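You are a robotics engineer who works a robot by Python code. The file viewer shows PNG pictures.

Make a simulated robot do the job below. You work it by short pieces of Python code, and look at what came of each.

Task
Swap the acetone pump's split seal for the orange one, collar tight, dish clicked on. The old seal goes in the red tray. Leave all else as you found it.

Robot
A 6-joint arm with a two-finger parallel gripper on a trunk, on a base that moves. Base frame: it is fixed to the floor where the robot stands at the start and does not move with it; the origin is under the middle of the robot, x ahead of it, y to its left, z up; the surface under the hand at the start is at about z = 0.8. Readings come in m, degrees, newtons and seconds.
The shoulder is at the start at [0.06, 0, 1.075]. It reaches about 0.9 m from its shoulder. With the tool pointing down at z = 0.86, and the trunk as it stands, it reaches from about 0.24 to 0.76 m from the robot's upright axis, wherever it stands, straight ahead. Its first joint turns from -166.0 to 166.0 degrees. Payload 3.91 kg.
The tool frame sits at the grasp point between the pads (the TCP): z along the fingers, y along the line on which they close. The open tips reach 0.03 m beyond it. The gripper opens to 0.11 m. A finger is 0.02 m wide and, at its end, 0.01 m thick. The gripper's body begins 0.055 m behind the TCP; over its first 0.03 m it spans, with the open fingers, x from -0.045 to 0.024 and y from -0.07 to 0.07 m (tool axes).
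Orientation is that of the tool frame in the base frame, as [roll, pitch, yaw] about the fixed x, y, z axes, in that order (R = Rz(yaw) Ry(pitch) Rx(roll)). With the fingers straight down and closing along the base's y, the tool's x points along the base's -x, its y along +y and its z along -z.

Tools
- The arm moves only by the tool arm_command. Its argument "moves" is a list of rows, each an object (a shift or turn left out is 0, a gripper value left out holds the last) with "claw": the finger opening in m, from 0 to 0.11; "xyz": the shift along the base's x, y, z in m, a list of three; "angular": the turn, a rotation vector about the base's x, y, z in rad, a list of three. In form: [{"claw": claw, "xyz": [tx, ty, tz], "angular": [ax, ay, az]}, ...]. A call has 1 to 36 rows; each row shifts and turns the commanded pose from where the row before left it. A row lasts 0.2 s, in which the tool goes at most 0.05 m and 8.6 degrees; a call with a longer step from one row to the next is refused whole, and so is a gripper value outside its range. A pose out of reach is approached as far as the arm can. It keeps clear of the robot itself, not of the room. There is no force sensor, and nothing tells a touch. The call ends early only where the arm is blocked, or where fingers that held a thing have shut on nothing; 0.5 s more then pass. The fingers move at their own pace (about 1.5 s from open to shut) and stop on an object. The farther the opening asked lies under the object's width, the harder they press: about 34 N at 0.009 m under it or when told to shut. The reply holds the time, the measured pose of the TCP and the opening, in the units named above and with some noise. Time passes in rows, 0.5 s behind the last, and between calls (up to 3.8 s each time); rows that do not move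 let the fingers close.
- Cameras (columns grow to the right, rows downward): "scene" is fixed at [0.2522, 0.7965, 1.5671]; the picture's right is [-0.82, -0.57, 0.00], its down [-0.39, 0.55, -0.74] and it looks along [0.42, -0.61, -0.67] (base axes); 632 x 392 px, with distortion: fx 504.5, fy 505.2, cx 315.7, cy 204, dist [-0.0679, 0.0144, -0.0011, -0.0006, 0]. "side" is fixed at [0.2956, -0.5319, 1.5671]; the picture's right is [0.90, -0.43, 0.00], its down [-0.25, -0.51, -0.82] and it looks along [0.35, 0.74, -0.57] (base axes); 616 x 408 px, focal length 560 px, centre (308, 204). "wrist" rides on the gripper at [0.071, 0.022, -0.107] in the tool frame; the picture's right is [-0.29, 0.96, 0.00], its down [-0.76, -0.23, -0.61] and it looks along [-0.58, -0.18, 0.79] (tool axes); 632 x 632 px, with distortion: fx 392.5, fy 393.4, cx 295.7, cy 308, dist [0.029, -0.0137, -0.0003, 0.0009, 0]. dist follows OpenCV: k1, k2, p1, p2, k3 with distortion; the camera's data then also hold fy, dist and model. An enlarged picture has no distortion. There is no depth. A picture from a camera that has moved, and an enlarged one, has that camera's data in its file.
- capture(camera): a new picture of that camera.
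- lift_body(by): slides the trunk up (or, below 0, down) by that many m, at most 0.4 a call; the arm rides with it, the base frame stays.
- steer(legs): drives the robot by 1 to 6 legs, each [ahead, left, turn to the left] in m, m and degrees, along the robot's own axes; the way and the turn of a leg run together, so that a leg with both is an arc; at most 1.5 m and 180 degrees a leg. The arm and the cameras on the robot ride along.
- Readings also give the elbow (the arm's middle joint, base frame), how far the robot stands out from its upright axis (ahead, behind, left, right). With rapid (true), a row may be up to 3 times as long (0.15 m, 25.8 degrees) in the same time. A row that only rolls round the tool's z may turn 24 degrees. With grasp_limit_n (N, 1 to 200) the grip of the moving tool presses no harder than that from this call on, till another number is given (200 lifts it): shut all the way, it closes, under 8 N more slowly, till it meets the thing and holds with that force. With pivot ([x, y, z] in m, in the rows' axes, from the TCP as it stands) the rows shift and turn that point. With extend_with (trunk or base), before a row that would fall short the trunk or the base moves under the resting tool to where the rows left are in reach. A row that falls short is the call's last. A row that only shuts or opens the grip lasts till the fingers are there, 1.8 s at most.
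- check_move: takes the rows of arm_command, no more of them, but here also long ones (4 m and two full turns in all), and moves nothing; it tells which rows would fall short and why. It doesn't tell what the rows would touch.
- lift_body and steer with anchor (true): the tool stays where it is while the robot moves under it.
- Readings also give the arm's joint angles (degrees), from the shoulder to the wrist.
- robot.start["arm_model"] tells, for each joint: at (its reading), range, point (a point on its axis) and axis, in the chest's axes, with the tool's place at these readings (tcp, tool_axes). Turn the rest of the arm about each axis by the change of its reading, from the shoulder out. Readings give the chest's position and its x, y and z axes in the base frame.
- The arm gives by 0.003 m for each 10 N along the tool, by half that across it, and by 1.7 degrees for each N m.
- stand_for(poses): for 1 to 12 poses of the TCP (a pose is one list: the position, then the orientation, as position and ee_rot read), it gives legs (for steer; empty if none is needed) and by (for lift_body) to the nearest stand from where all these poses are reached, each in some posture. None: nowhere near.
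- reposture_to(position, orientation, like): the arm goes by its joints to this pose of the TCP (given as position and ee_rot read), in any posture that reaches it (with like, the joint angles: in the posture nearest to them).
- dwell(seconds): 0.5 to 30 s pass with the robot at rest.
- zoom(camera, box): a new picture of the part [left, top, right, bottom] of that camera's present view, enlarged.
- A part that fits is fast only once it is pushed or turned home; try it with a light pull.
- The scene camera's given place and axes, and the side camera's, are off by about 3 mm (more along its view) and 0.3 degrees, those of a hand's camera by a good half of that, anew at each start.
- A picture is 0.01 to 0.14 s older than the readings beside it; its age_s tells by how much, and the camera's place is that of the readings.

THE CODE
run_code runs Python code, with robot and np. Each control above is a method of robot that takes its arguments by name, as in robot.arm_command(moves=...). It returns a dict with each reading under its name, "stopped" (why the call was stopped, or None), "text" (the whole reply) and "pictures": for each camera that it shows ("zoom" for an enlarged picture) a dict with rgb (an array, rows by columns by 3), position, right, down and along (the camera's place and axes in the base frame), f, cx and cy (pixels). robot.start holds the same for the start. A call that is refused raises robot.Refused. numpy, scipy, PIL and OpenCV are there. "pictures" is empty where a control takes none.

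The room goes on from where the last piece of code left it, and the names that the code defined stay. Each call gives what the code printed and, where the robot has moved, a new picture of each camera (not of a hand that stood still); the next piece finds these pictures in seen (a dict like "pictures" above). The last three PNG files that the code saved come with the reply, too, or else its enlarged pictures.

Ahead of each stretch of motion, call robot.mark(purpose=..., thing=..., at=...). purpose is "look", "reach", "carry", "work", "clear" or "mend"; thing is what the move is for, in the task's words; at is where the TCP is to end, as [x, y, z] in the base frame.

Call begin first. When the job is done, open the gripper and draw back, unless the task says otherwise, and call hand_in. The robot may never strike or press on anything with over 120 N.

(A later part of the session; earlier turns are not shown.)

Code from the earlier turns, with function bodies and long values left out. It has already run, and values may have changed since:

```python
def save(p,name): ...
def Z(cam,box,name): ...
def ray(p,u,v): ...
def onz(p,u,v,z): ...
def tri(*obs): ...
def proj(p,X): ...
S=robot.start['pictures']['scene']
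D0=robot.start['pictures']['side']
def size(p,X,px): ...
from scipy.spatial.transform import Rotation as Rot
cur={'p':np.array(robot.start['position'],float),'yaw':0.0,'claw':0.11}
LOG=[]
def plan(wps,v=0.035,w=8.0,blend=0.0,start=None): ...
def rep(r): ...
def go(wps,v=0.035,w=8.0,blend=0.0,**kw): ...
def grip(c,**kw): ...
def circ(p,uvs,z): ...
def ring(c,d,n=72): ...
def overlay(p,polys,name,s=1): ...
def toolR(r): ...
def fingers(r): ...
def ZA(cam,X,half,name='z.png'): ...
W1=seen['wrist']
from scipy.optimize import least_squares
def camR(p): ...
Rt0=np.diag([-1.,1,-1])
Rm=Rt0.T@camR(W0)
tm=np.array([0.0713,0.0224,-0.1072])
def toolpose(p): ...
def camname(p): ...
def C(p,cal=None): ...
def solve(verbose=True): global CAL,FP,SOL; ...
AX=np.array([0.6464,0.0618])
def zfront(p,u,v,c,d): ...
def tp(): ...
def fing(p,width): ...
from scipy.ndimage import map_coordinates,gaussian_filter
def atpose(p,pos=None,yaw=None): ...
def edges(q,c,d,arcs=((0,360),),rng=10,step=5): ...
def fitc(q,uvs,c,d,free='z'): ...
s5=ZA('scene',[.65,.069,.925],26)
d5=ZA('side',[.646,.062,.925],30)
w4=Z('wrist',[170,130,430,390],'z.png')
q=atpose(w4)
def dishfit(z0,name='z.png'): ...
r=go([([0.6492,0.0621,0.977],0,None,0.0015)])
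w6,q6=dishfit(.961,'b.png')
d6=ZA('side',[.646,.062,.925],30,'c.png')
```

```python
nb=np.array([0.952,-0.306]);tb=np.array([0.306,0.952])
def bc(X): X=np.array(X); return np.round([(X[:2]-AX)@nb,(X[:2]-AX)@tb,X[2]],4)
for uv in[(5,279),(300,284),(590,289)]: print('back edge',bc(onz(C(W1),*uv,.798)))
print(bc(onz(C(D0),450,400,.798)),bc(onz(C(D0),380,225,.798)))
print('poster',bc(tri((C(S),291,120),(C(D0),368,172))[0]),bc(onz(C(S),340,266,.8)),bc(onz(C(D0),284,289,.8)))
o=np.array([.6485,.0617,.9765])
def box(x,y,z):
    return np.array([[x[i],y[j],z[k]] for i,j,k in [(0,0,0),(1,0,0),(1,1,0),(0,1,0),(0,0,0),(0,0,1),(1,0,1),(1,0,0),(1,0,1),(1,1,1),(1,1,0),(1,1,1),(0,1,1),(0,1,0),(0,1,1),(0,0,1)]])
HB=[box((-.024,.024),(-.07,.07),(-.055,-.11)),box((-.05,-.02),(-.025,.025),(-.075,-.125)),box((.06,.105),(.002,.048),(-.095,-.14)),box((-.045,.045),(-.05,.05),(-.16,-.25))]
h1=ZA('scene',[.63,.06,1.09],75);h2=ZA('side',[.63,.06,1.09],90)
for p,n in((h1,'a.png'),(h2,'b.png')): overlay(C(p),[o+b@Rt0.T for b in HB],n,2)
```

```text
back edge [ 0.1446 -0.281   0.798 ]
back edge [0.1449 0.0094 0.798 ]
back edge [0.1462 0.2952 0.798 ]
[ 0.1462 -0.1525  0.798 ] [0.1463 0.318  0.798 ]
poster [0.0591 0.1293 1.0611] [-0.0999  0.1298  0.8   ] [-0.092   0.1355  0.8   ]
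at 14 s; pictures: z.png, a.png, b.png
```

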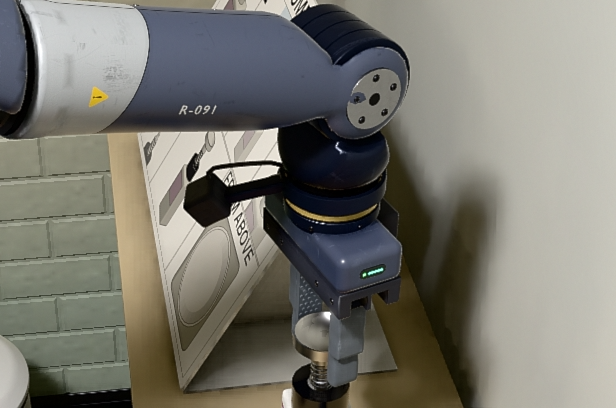

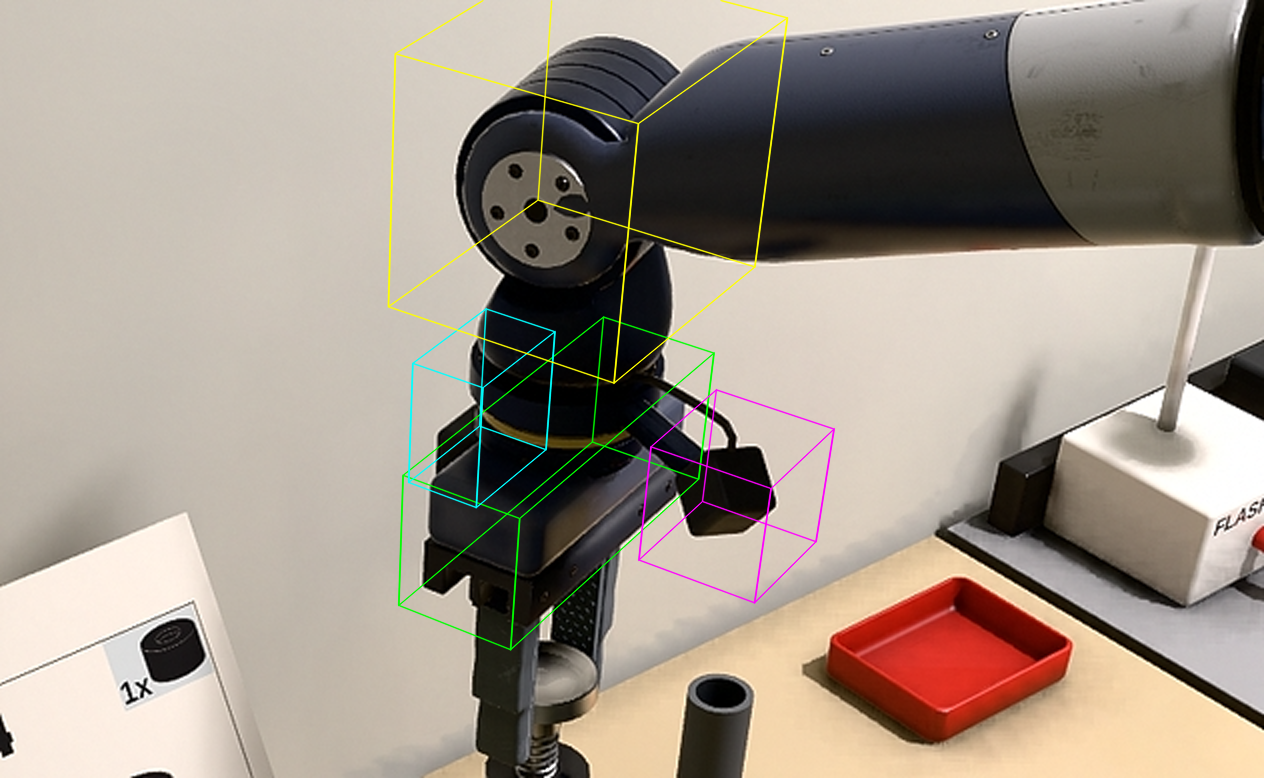

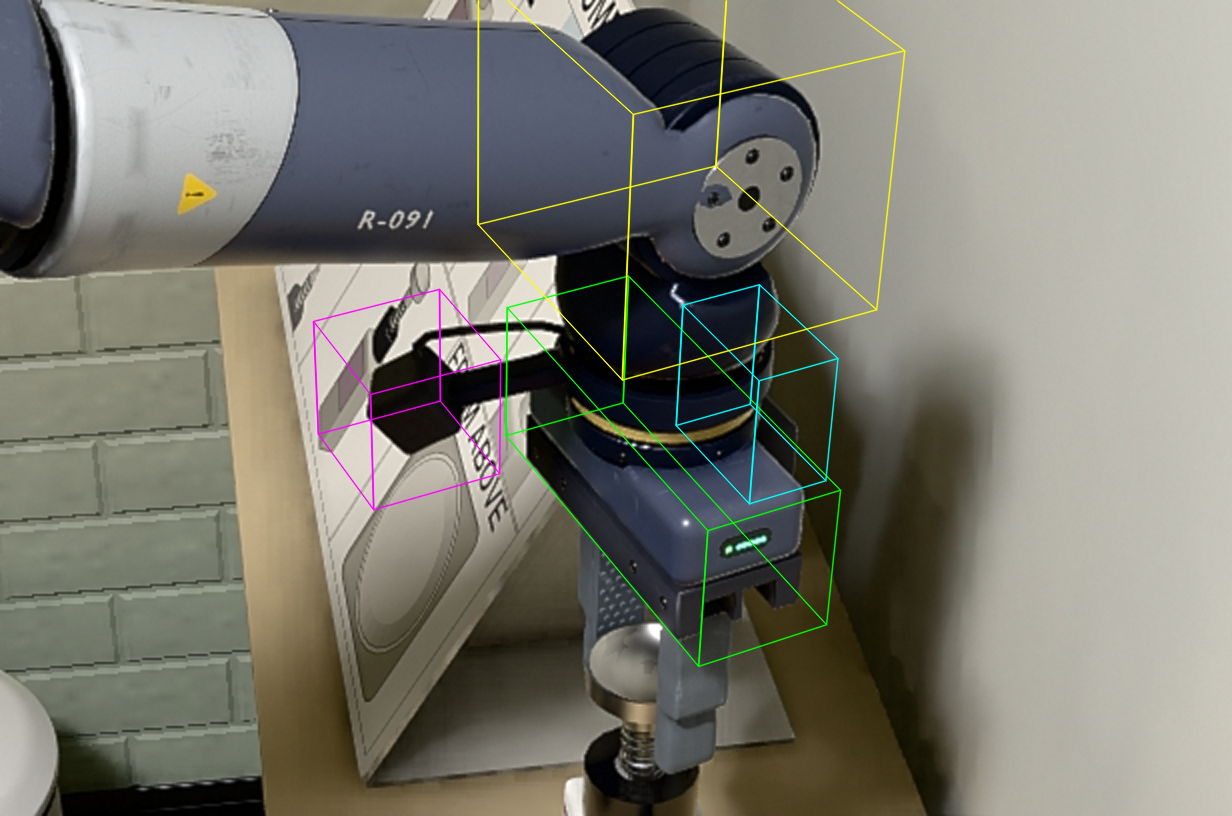

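```python
cur['tilt']=0.0
def RR(yaw,tilt): return Rot.from_euler('z',yaw,degrees=True).as_matrix()@Rot.from_euler('y',-tilt,degrees=True).as_matrix()@Rt0
def TCP(p,yaw,tilt):
    t=np.radians(tilt)
    return np.array(p)+Rot.from_euler('z',yaw,degrees=True).apply([-(0.03*np.sin(t)+0.0015*tilt/22),0,0.03*(np.cos(t)-1)])
def plan(wps,v=0.035,w=8.0,blend=0.0,start=None):
    s0=start or cur
    pts=[np.r_[s0['p'],s0['yaw'],s0['tilt'],s0['claw']]];d=[]
    for wp in wps:
        l=pts[-1]
        b=np.r_[wp.get('p',l[:3]),wp.get('yaw',l[3]),wp.get('tilt',l[4]),wp.get('claw',l[5])]
        if 'z' in wp: b[2]=wp['z']
        if 'd' in wp: b[:3]+=wp['d']
        pts.append(b)
        d.append(max(np.linalg.norm(b[:3]-l[:3])/wp.get('v',v),np.hypot(b[3]-l[3],b[4]-l[4])/wp.get('w',w),wp.get('n',1e-3)))
    pts=np.array(pts,float); T=np.r_[0,np.cumsum(d)]; k=max(blend,1.0); n=int(np.ceil(T[-1]+k))
    out=[]
    for t in np.linspace(-k/2,T[-1]+k/2,n+1):
        tt=np.clip(t+np.linspace(-k/2,k/2,41),0,T[-1])
        out.append([np.interp(tt,T,pts[:,j]).mean() for j in range(6)])
    out=np.array(out); out[0]=pts[0]; out[-1]=pts[-1]; rows=[]
    for a,b in zip(out[:-1],out[1:]):
        r={'xyz':[float(x) for x in TCP(b[:3],b[3],b[4])-TCP(a[:3],a[3],a[4])],
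           'angular':[float(x) for x in Rot.from_matrix(RR(b[3],b[4])@RR(a[3],a[4]).T).as_rotvec()]}
        if abs(b[5]-a[5])>1e-7: r['claw']=float(np.clip(b[5],0,0.11))
        rows.append(r)
    return rows,out
def rep(r):
    LOG.append(r); e=Rot.from_matrix(toolR(r)@RR(cur['yaw'],cur['tilt']).T).as_rotvec(degrees=True)
    print('t',r['clock'],'cmd',cur['p'].round(4),round(cur['yaw'],1),round(cur['tilt'],1),'err mm',((np.array(r['position'])-TCP(cur['p'],cur['yaw'],cur['tilt']))*1000).round(1),'deg',e.round(1),'grip',r['grip_width'],'stopped',r['stopped'],'J',r['joint angles'])
def go(wps,v=0.035,w=8.0,blend=0.0,pre=(),post=(),**kw):
    for x in pre:
        if 'claw' in x: cur['claw']=x['claw']
    rows,out=plan(wps,v,w,blend); rows=list(pre)+rows+list(post)
    assert len(rows)<=36,len(rows)
    r=robot.arm_command(moves=rows,**kw)
    cur['p']=out[-1,:3].copy();cur['yaw'],cur['tilt'],cur['claw']=out[-1,3:]
    for x in post:
        if 'claw' in x: cur['claw']=x['claw']
    rep(r)
    if r['stopped']: print(r['text']); raise RuntimeError('stopped')
    return r
def atpose(p,o=None,R=None):
    o=TCP(cur['p'],cur['yaw'],cur['tilt']) if o is None else o; R=RR(cur['yaw'],cur['tilt']) if R is None else R
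    q=dict(p); q['position']=o+R@tm; q['right'],q['down'],q['along']=(R@Rm).T
    return C(q)
def seg(a,b,n=12,t0=.08,t1=.92):
    a=np.array(a[:3]);b=np.array(b[:3]); return [(a+(b-a)*t,(b-a)/np.linalg.norm(b-a)) for t in np.linspace(t0,t1,n)]
def arc(c,d,n=24):
    return [(np.array(c[:3])+d/2*np.array([np.cos(a),np.sin(a),0]),np.array([-np.sin(a),np.cos(a),0])) for a in np.linspace(0,2*np.pi,n,endpoint=False)]
plBR=SOL['plFR']+SOL['plBL']-SOL['plFL']; sockBR=SOL['sockFR']+SOL['sockBL']-SOL['sockFL']
MODEL=seg(SOL['plFR'],SOL['plFL'],24)+seg(SOL['plFR'],plBR)+seg(plBR,SOL['plBL'],24)+arc(SOL['tubeo'],SOL['tubeo'][3])+arc(SOL['tubei'],SOL['tubei'][3])+seg(SOL['sockFR'],SOL['sockFL'])+seg(SOL['sockFL'],SOL['sockBL'])+seg(SOL['sockFR'],sockBR)
def locate(name=None):
    p=robot.capture(camera='wrist')['pictures']['wrist']
    im=gaussian_filter(np.asarray(p['rgb'],float),(0.5,0.5,0))
    o0,R0=toolpose(p); r=LOG[-1]; o0=(o0+np.array(r['position']))/2; R0=Rot.from_matrix([R0,toolR(r)]).mean().as_matrix()
    X=np.array([m[0] for m in MODEL]);Tn=np.array([m[1] for m in MODEL]); x=np.zeros(6)
    mk=lambda x:atpose(p,o0+x[:3],Rot.from_rotvec(x[3:]).as_matrix()@R0)
    for rng in(5,3,2):
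        q=mk(x); u=proj(q,X); t=proj(q,X+Tn*1e-4)-u; n=np.c_[t[:,1],-t[:,0]]; n/=np.linalg.norm(n,axis=1)[:,None]
        s=np.arange(-rng-.5,rng+.51,.125); P=u[:,None]+s[None,:,None]*n[:,None]
        v=np.stack([map_coordinates(im[...,k],[P[...,1],P[...,0]],order=3) for k in range(3)],-1)
        g=np.linalg.norm(v[:,8:]-v[:,:-8],axis=2); i=g.argmax(1); e=P[np.arange(len(X)),i+4]
        ok=(g.max(1)>8)&(i>0)&(i<g.shape[1]-1)&(u.min(1)>6)&(u.max(1)<625)&((X-q['position'])@q['along']>0.03)
        f=lambda x:np.r_[((proj(mk(x),X[ok])-e[ok]-0.4)*n[ok]).sum(1)/1.0,x[:3]/.002,x[3:]/.0015]
        x=least_squares(f,x,x_scale=.001,loss='cauchy',f_scale=.7).x
    o=o0+x[:3];R=Rot.from_rotvec(x[3:]).as_matrix()@R0
    print('  located-cmd mm',((o-TCP(cur['p'],cur['yaw'],cur['tilt']))*1000).round(1),'deg',Rot.from_matrix(R@RR(cur['yaw'],cur['tilt']).T).as_rotvec(degrees=True).round(2),'n',ok.sum(),'med',np.median(np.abs(f(x)[:-6])).round(2))
    if name: overlay(mk(x),[np.array([a-b*.001,a+b*.001]) for a,b in MODEL],name,2)
    return o,R
o,R=locate('a.png')
q=atpose(w6,o,R)
e=edges(q,[*o[:2],o[2]-.007],.0447,rng=4); print('dish',fitc(q,e,[*o[:2],o[2]-.007],.0447),o)
for uv in [(317,88),(275,96),(360,96),(398,121)]:
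    X=onz(q,*uv,.9212); print(X, np.degrees(np.arctan2(X[1]-.0618,X[0]-.6474)))
rows,out=plan([dict(p=[.6472,.0621,.9245],yaw=-74,tilt=22),dict(yaw=106)],w=8.4)
print(len(rows),robot.check_move(moves=rows)['text'])
overlay(C(d6),[ring([*AX,.9212],.043)],'b.png',2)
s6=ZA('scene',[.65,.069,.925],26);overlay(C(s6),[ring([*AX,.9212],.043)],'c.png',2)
```

```text
located-cmd mm [-1.4 -0.4 -0.9] deg [-0.02 -0.39 -0.16] n 129 med 0.27
dish (array([0.6472, 0.0618, 0.9702]), 0.0447, 0.08) [0.6478 0.0617 0.9761]
[0.6263 0.0678 0.9212] 164.01741173618197
[0.6256 0.0607 0.9212] -177.09887726740422
[0.6297 0.0744 0.9212] 144.57450976322357
[0.6357 0.0795 0.9212] 123.4153784142726
32 every row is in reach
at 14 s; pictures: scene, wrist, side, b.png, z.png, c.png
```

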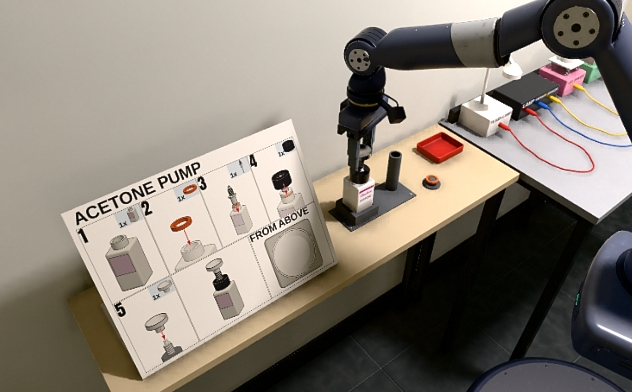

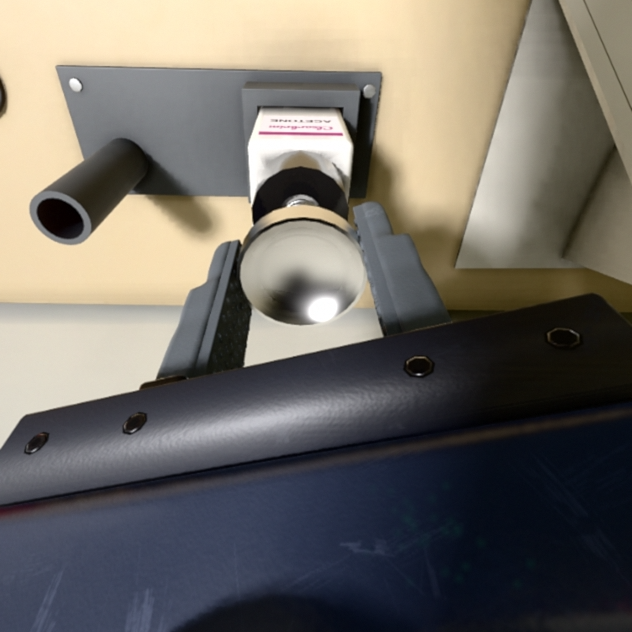

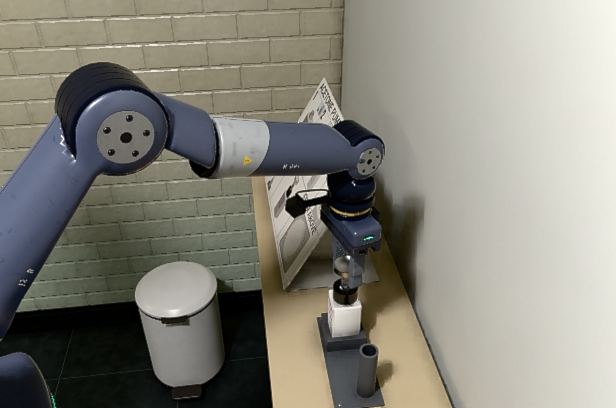

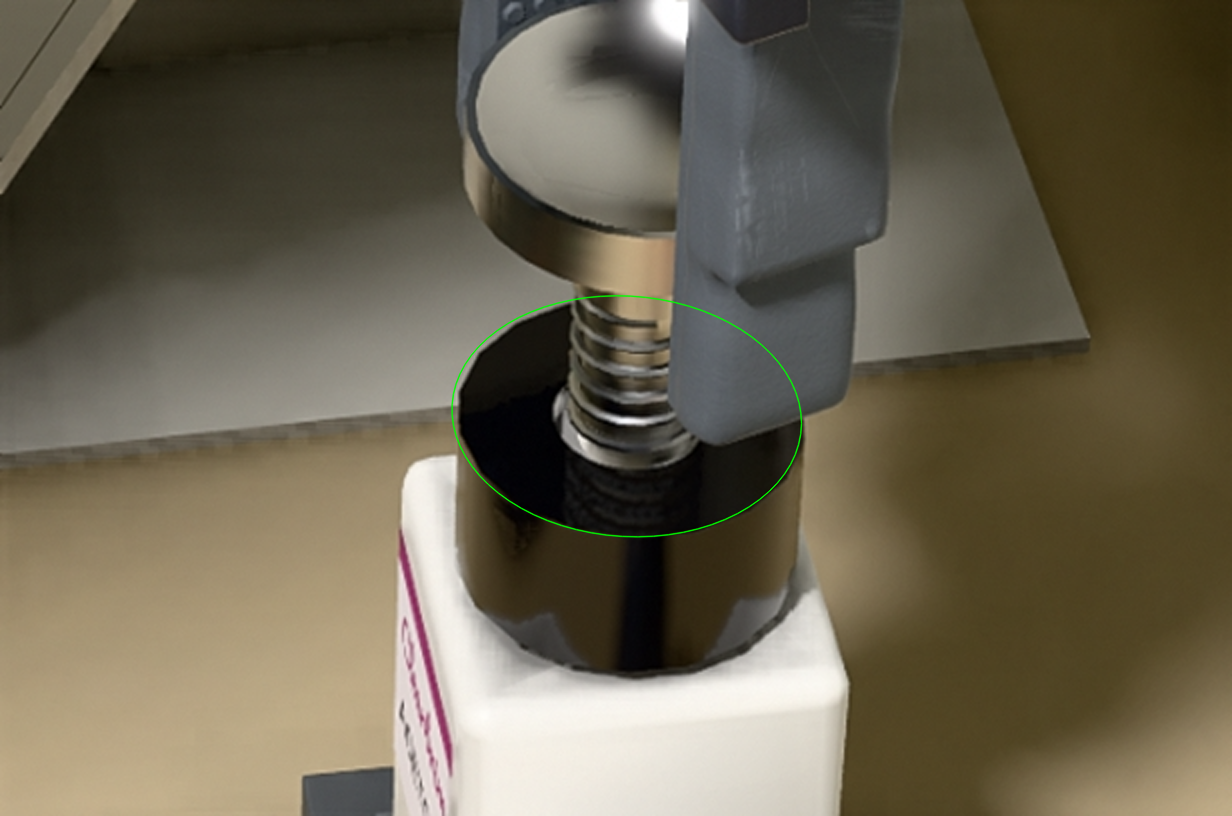

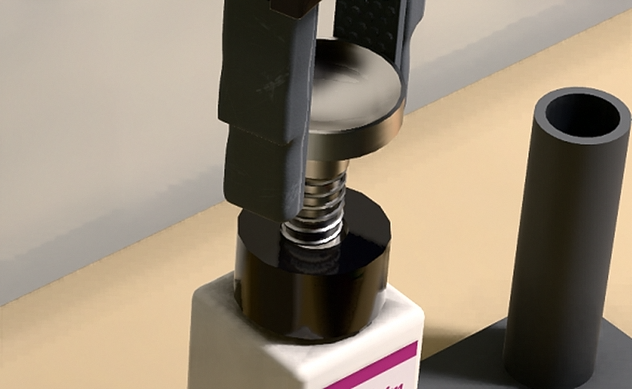

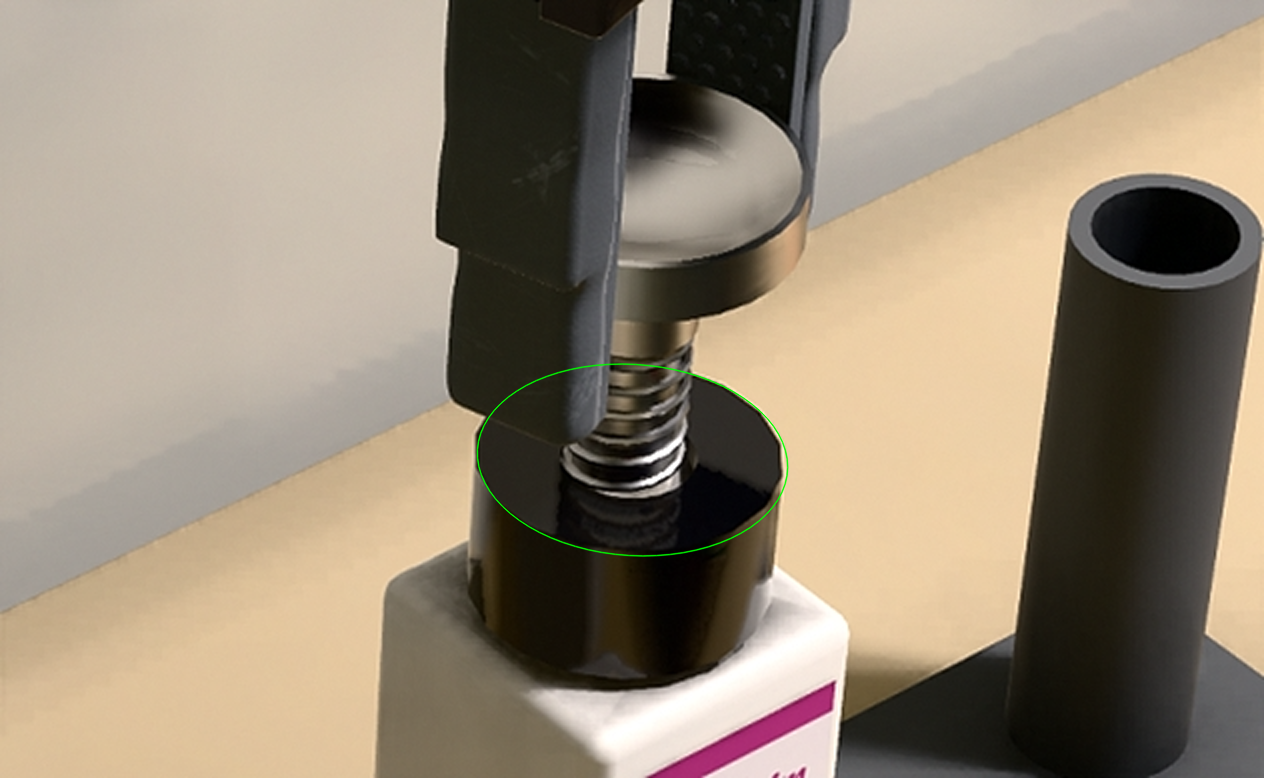

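```python
robot.mark(purpose='mend',thing='acetone pump',at=[0.649,0.0621,0.967])
go([dict(p=[0.649,0.0621,0.967])],v=0.004,post=[{'claw':0.062}])
CA=np.array([0.6480,0.0622])
robot.mark(purpose='reach',thing='collar',at=list(TCP([*CA,.9245],-77,22)))
r=go([dict(p=[*CA,.9245],yaw=-77,tilt=22)],blend=2)
o,R=locate()
w7=Z('wrist',[150,100,450,400],'z.png');q=atpose(w7,o,R)
overlay(q,[ring([*AX,.913],.043),ring([*AX,.8895],.043),ring([*AX,.9615],.0447)],'a.png',1.5)
s7=ZA('scene',[.65,.069,.925],40,'b.png');d7=ZA('side',[.646,.062,.925],45,'c.png')
```

```text
t 15.5 cmd [0.649  0.0621 0.967 ] 0.0 0.0 err mm [-0.6 -0.2  0.6] deg [ 0.1 -0.3 -0.3] grip 0.0624 stopped None J [-5.9, 54.9, 0.0, 53.7, 0.2, 70.9, 6.0]
t 18.6 cmd [0.648  0.0622 0.9245] -77.0 22.0 err mm [ 0.7  0.1 -0.6] deg [-0.2 -0.  -0.1] grip 0.0624 stopped None J [-14.8, 59.3, 0.0, 56.7, -24.2, 66.7, 102.2]
  located-cmd mm [-0.4  3.1  4.5] deg [-0.23 -0.1   0.02] n 56 med 0.32
at 19 s; pictures: scene, wrist, side, a.png, b.png, c.png
```

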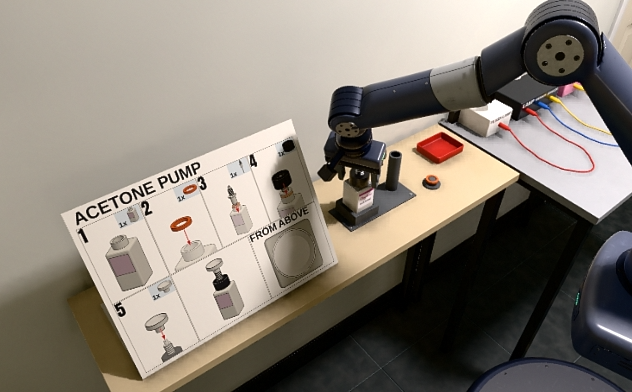

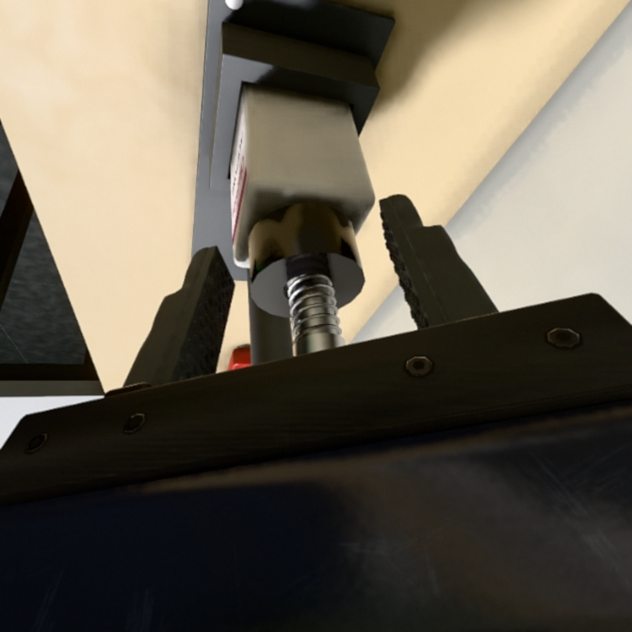

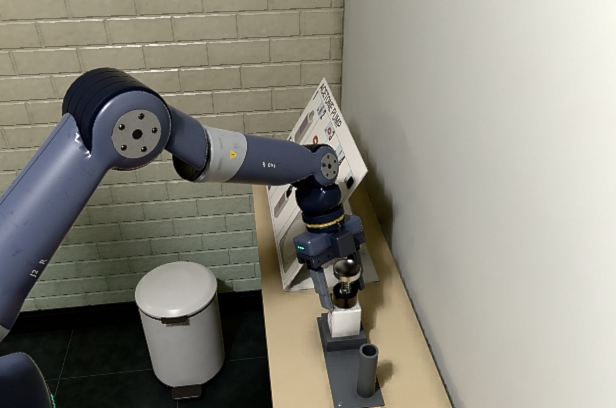

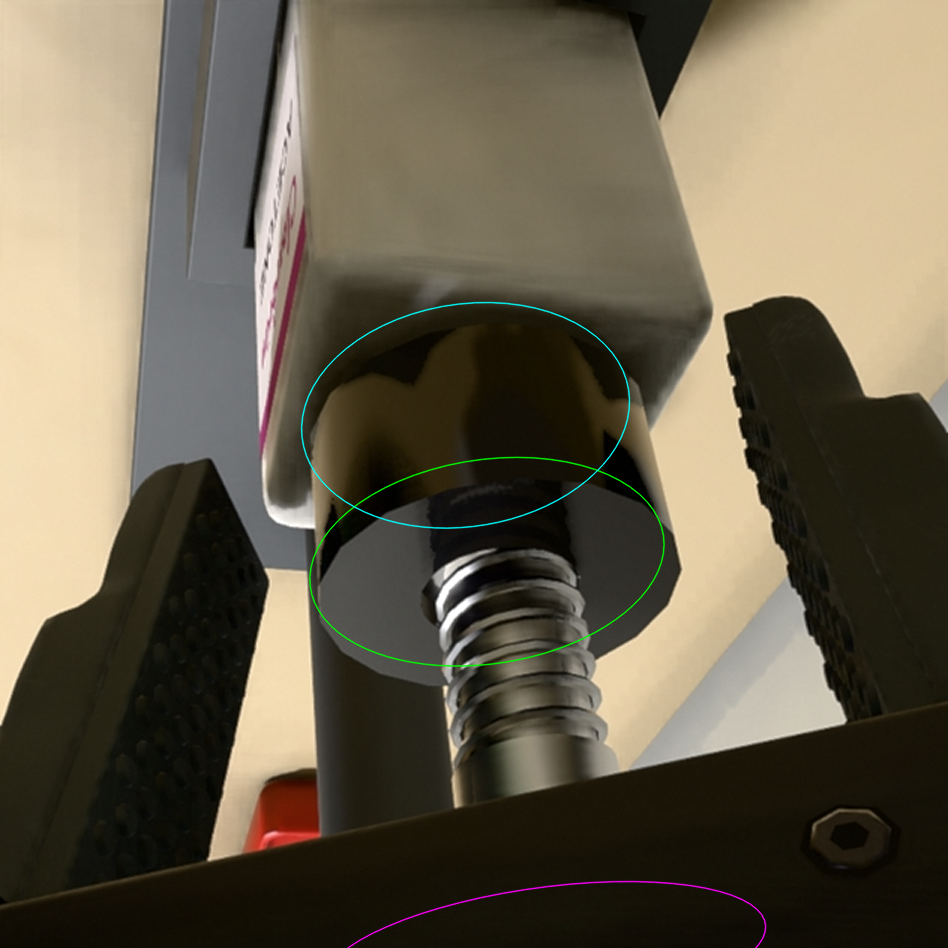

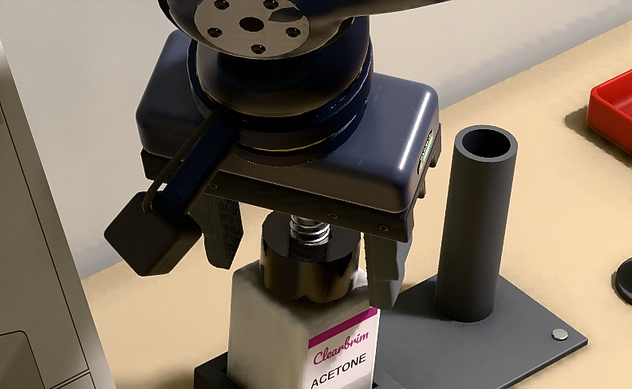

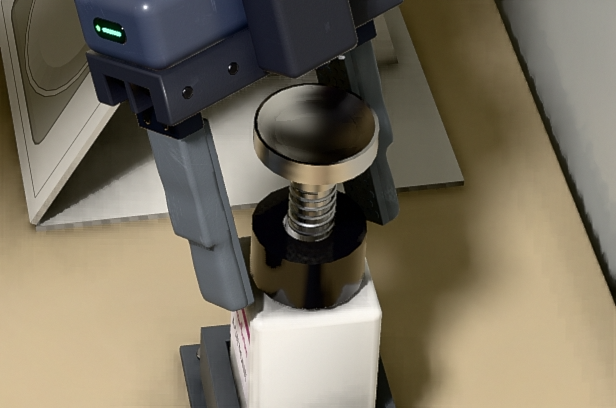

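```python
q=atpose(w7)
pts=np.array([(319,592),(340,547),(386,513),(448,490),(516,480),(640,503),(674,534),(681,572),(665,611),(324,644),(370,673)])/1.5
print(fitc(q,pts,[*CA,.913],.043,'z'),fitc(q,pts,[*CA,.913],.043,'d'))
overlay(q,[ring([*CA,.913],.043),ring([*CA,.8895],.043)],'a.png',1.5)
def fingc(width,off=(-.0015,-.0003,0)):
    o=TCP(cur['p'],cur['yaw'],cur['tilt'])+off;R=RR(cur['yaw'],cur['tilt']); out=[]
    for s in(1,-1):
        h=s*(width/2+FP[0]); out.append(o+np.array([[-FP[1],h,-.02],[-FP[1],h,FP[2]],[FP[1],h,FP[2]],[FP[1],h,-.02]])@R.T)
    return out
overlay(C(s7),[ring([*AX,.913],.043)]+fingc(.0624),'b.png',2)
overlay(C(d7),[ring([*AX,.913],.043)]+fingc(.0624),'c.png',2)
```

```text
(array([0.6476, 0.0619, 0.9143]), 0.043, 0.08) (array([0.6477, 0.06  , 0.913 ]), 0.0437, 0.08)
at 19 s; pictures: a.png, b.png, c.png
```

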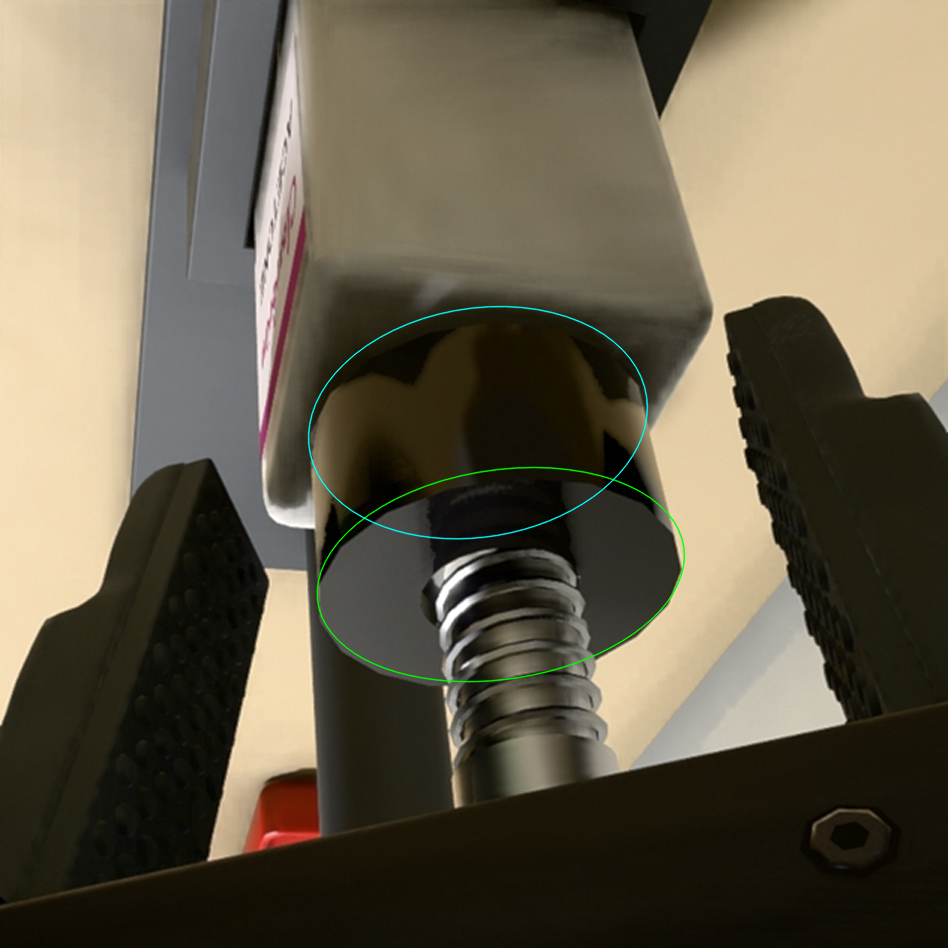

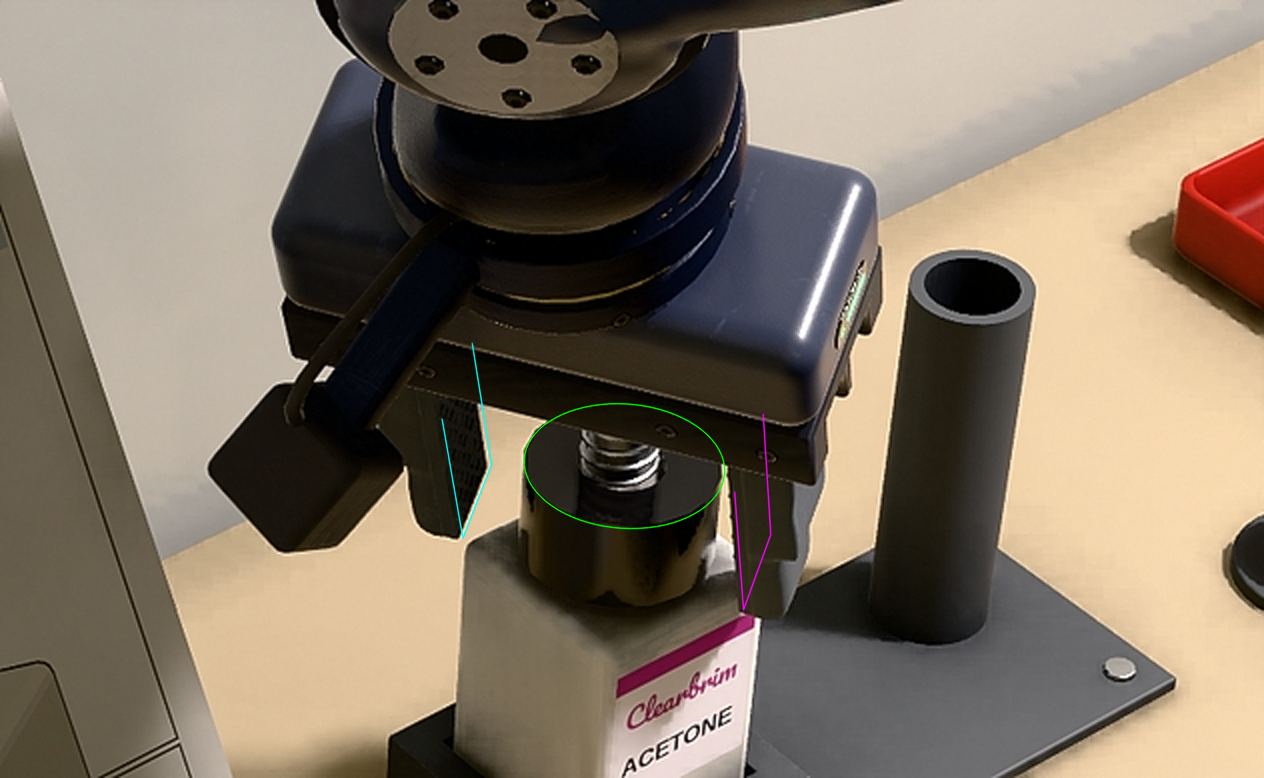

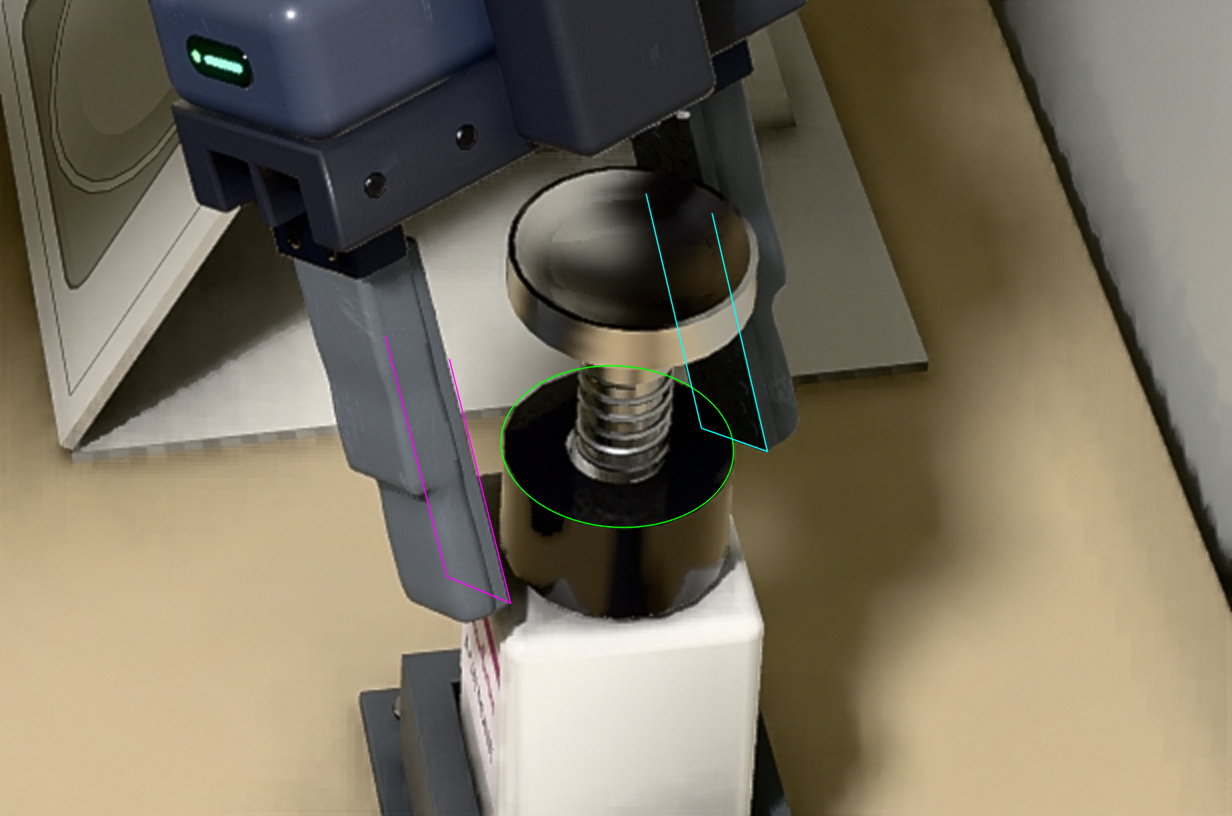

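```python
grip(0.0)
w8=Z('wrist',[150,100,450,400],'a.png')
robot.mark(purpose='work',thing='collar',at=list(TCP([*CA,.926],103,22)))
r=go([dict(yaw=-27,z=.925)],w=6.5)
w9=Z('wrist',[150,100,450,400],'b.png')
d9=ZA('side',[.646,.062,.90],50,'c.png')
```

```text
t 19.7 cmd [0.648  0.0622 0.9245] -77.0 22.0 err mm [ 0.3  0.1 -0.6] deg [-0.1 -0.1 -0.2] grip 0.0408 stopped None J [-14.8, 59.2, 0.0, 56.9, -24.2, 66.6, 102.3]
t 22.0 cmd [0.648  0.0622 0.925 ] -27.0 22.0 err mm [ 0.3  0.4 -0.3] deg [-0.2  0.1  0.1] grip 0.0409 stopped None J [-11.5, 50.1, 0.0, 75.1, -21.7, 39.3, 53.4]
at 22 s; pictures: scene, wrist, side, a.png, b.png, c.png
```

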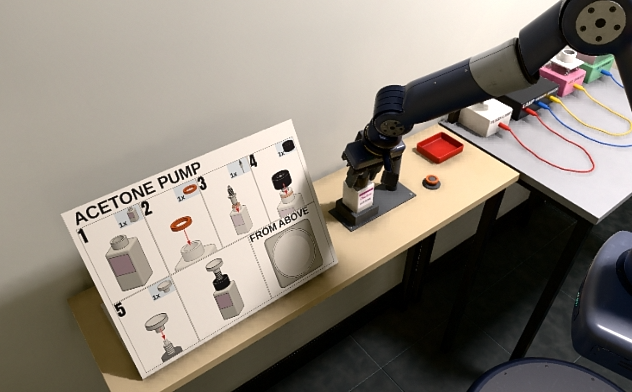

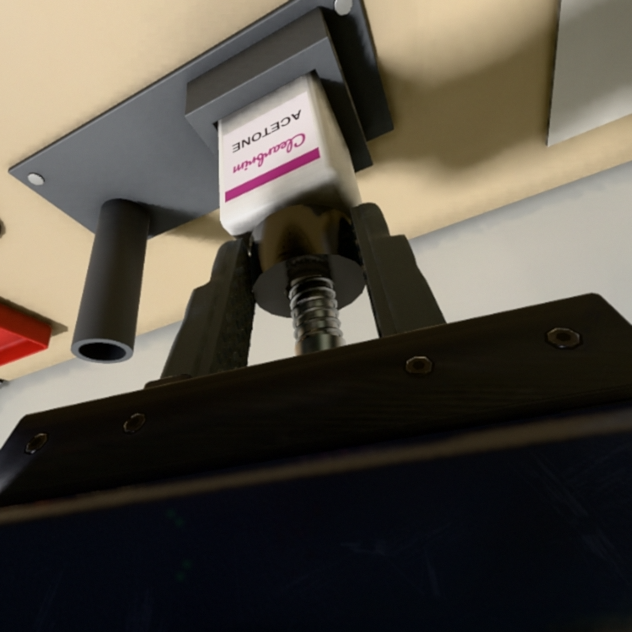

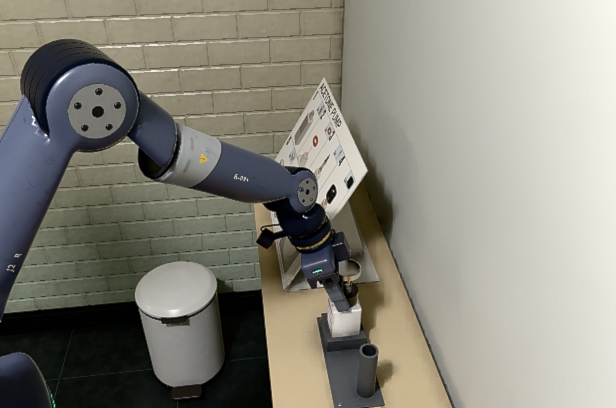

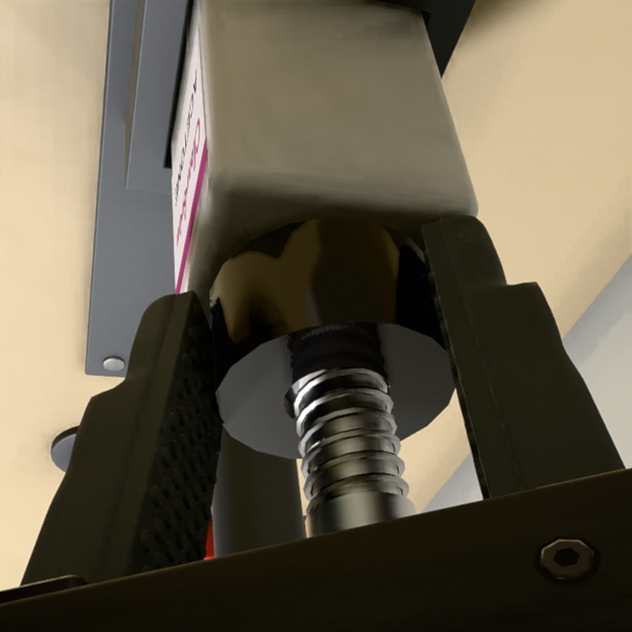

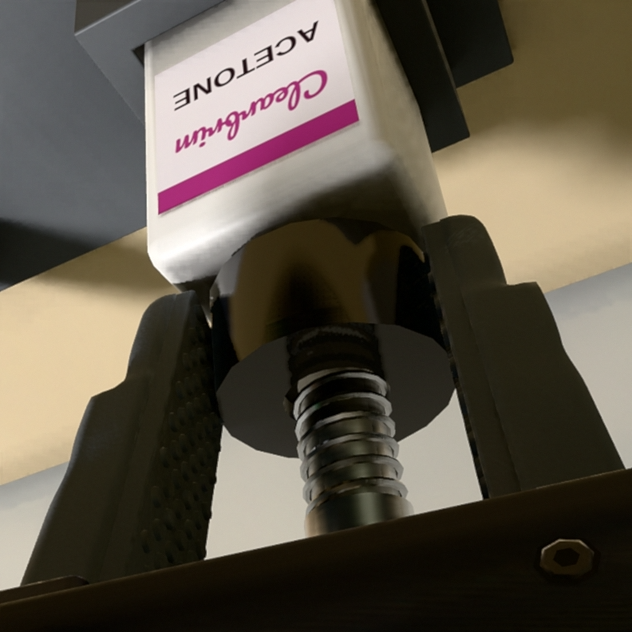

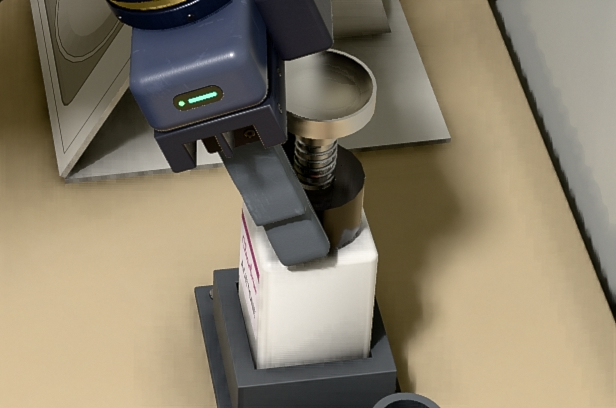

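```python
r=go([dict(yaw=103,z=.9262)],w=7.5)
w10=Z('wrist',[150,100,450,400],'a.png')
s10=ZA('scene',[.65,.069,.90],40)
overlay(C(s10),[ring([*AX,.913],.043),ring([*AX,.9615],.0447),np.array([SOL['stripeR'],SOL['stripeL']])],'b.png',2)
```

```text
t 26.1 cmd [0.648  0.0622 0.9262] 103.0 22.0 err mm [0.2 1.  0.8] deg [0.4 0.3 0.3] grip 0.0409 stopped None J [2.6, 62.5, 0.0, 49.9, 22.4, 75.3, -112.9]
at 26 s; pictures: scene, wrist, side, a.png, z.png, b.png
```

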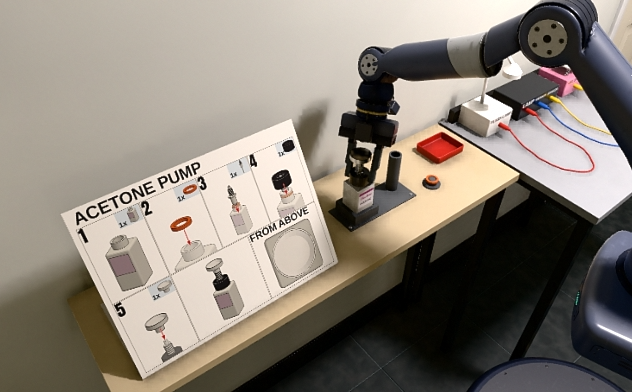

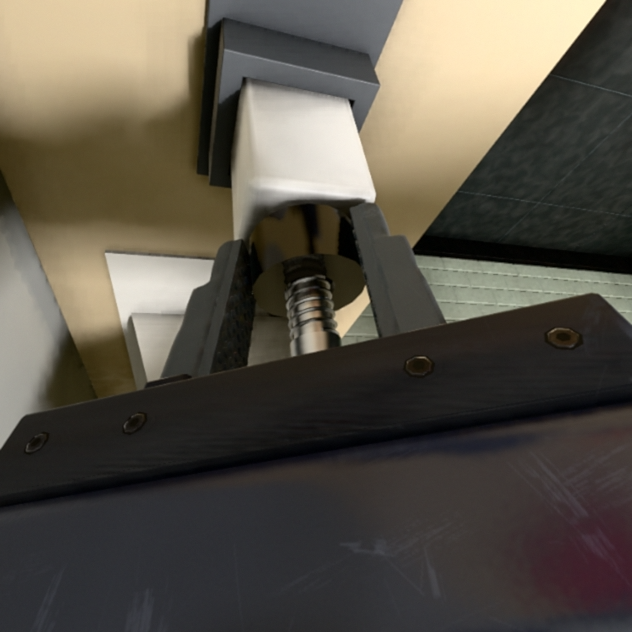

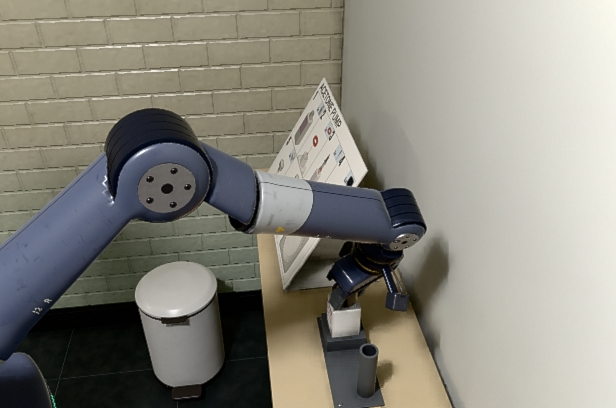

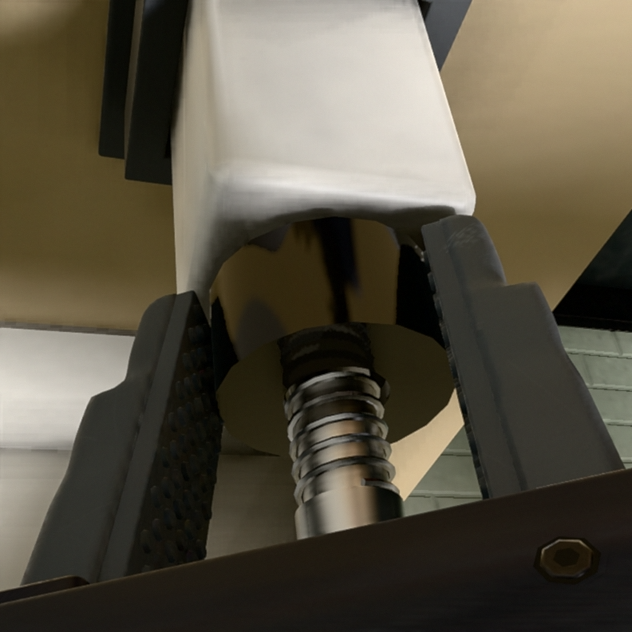

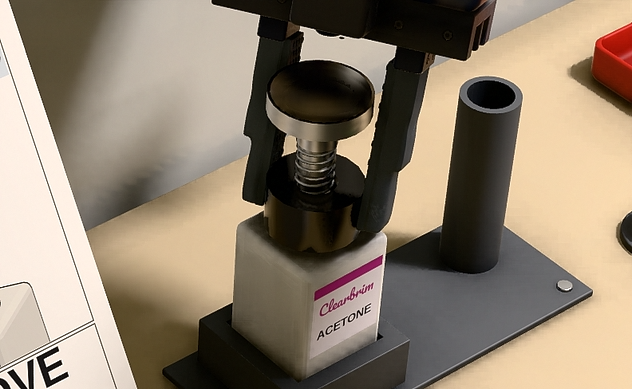

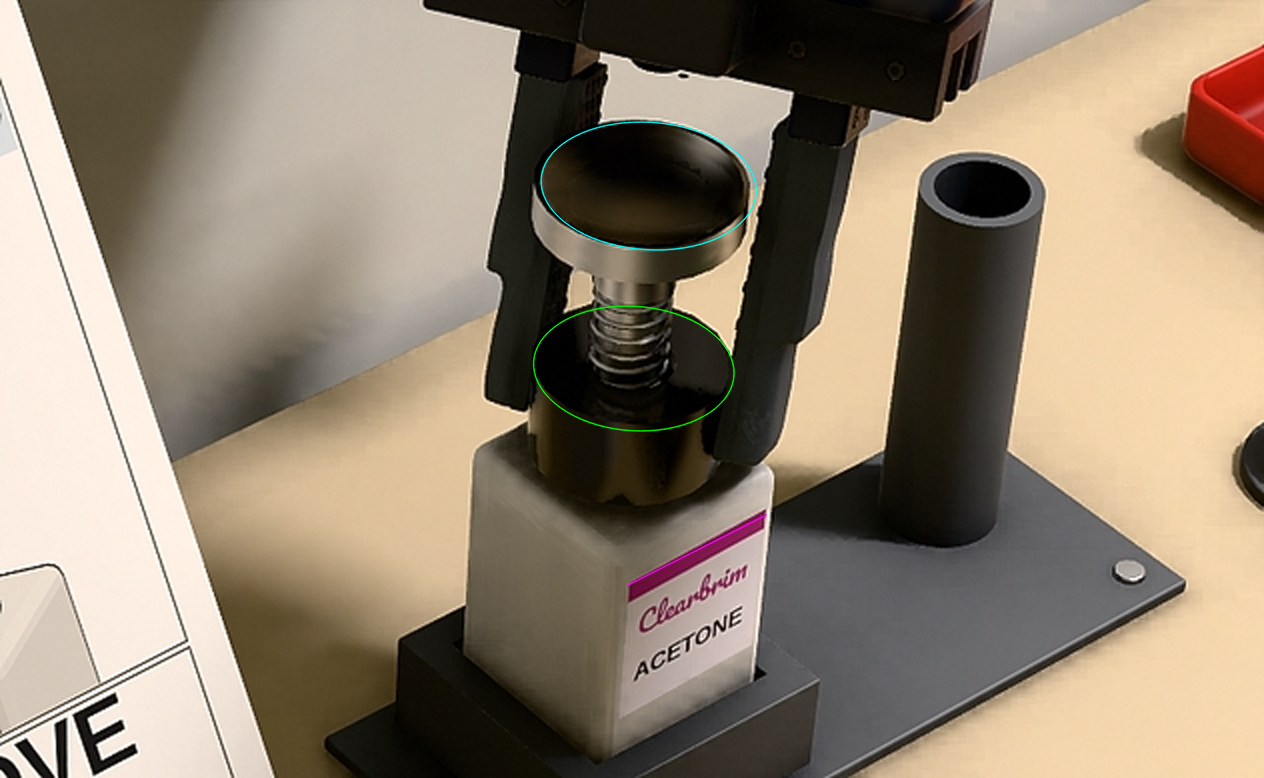

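```python
robot.mark(purpose='reach',thing='collar',at=list(TCP([*CA,.926],-77,22)))
r=go([dict(yaw=-77,z=.926)],w=8.4,pre=[{'claw':0.058}])
w11=Z('wrist',[150,100,450,400],'z.png');q=atpose(w11)
s11=ZA('scene',[.65,.069,.90],30);d11=ZA('side',[.646,.062,.925],30)
overlay(q,[ring([.6476,.0619,.9143],.043)],'a.png',1.5)
for p,n in((s11,'b.png'),(d11,'c.png')): overlay(C(p),[ring([*AX,.913],.043),ring([*AX,.9615],.0447),np.array([SOL['stripeR'],SOL['stripeL']])],n,2)
```

```text
t 31.7 cmd [0.648  0.0622 0.926 ] -77.0 22.0 err mm [-0.3  0.5 -0.4] deg [-0.1  0.1  0.2] grip 0.0576 stopped None J [-14.8, 58.9, 0.0, 56.9, -24.2, 66.8, 101.8]
at 32 s; pictures: scene, wrist, side, a.png, b.png, c.png
```

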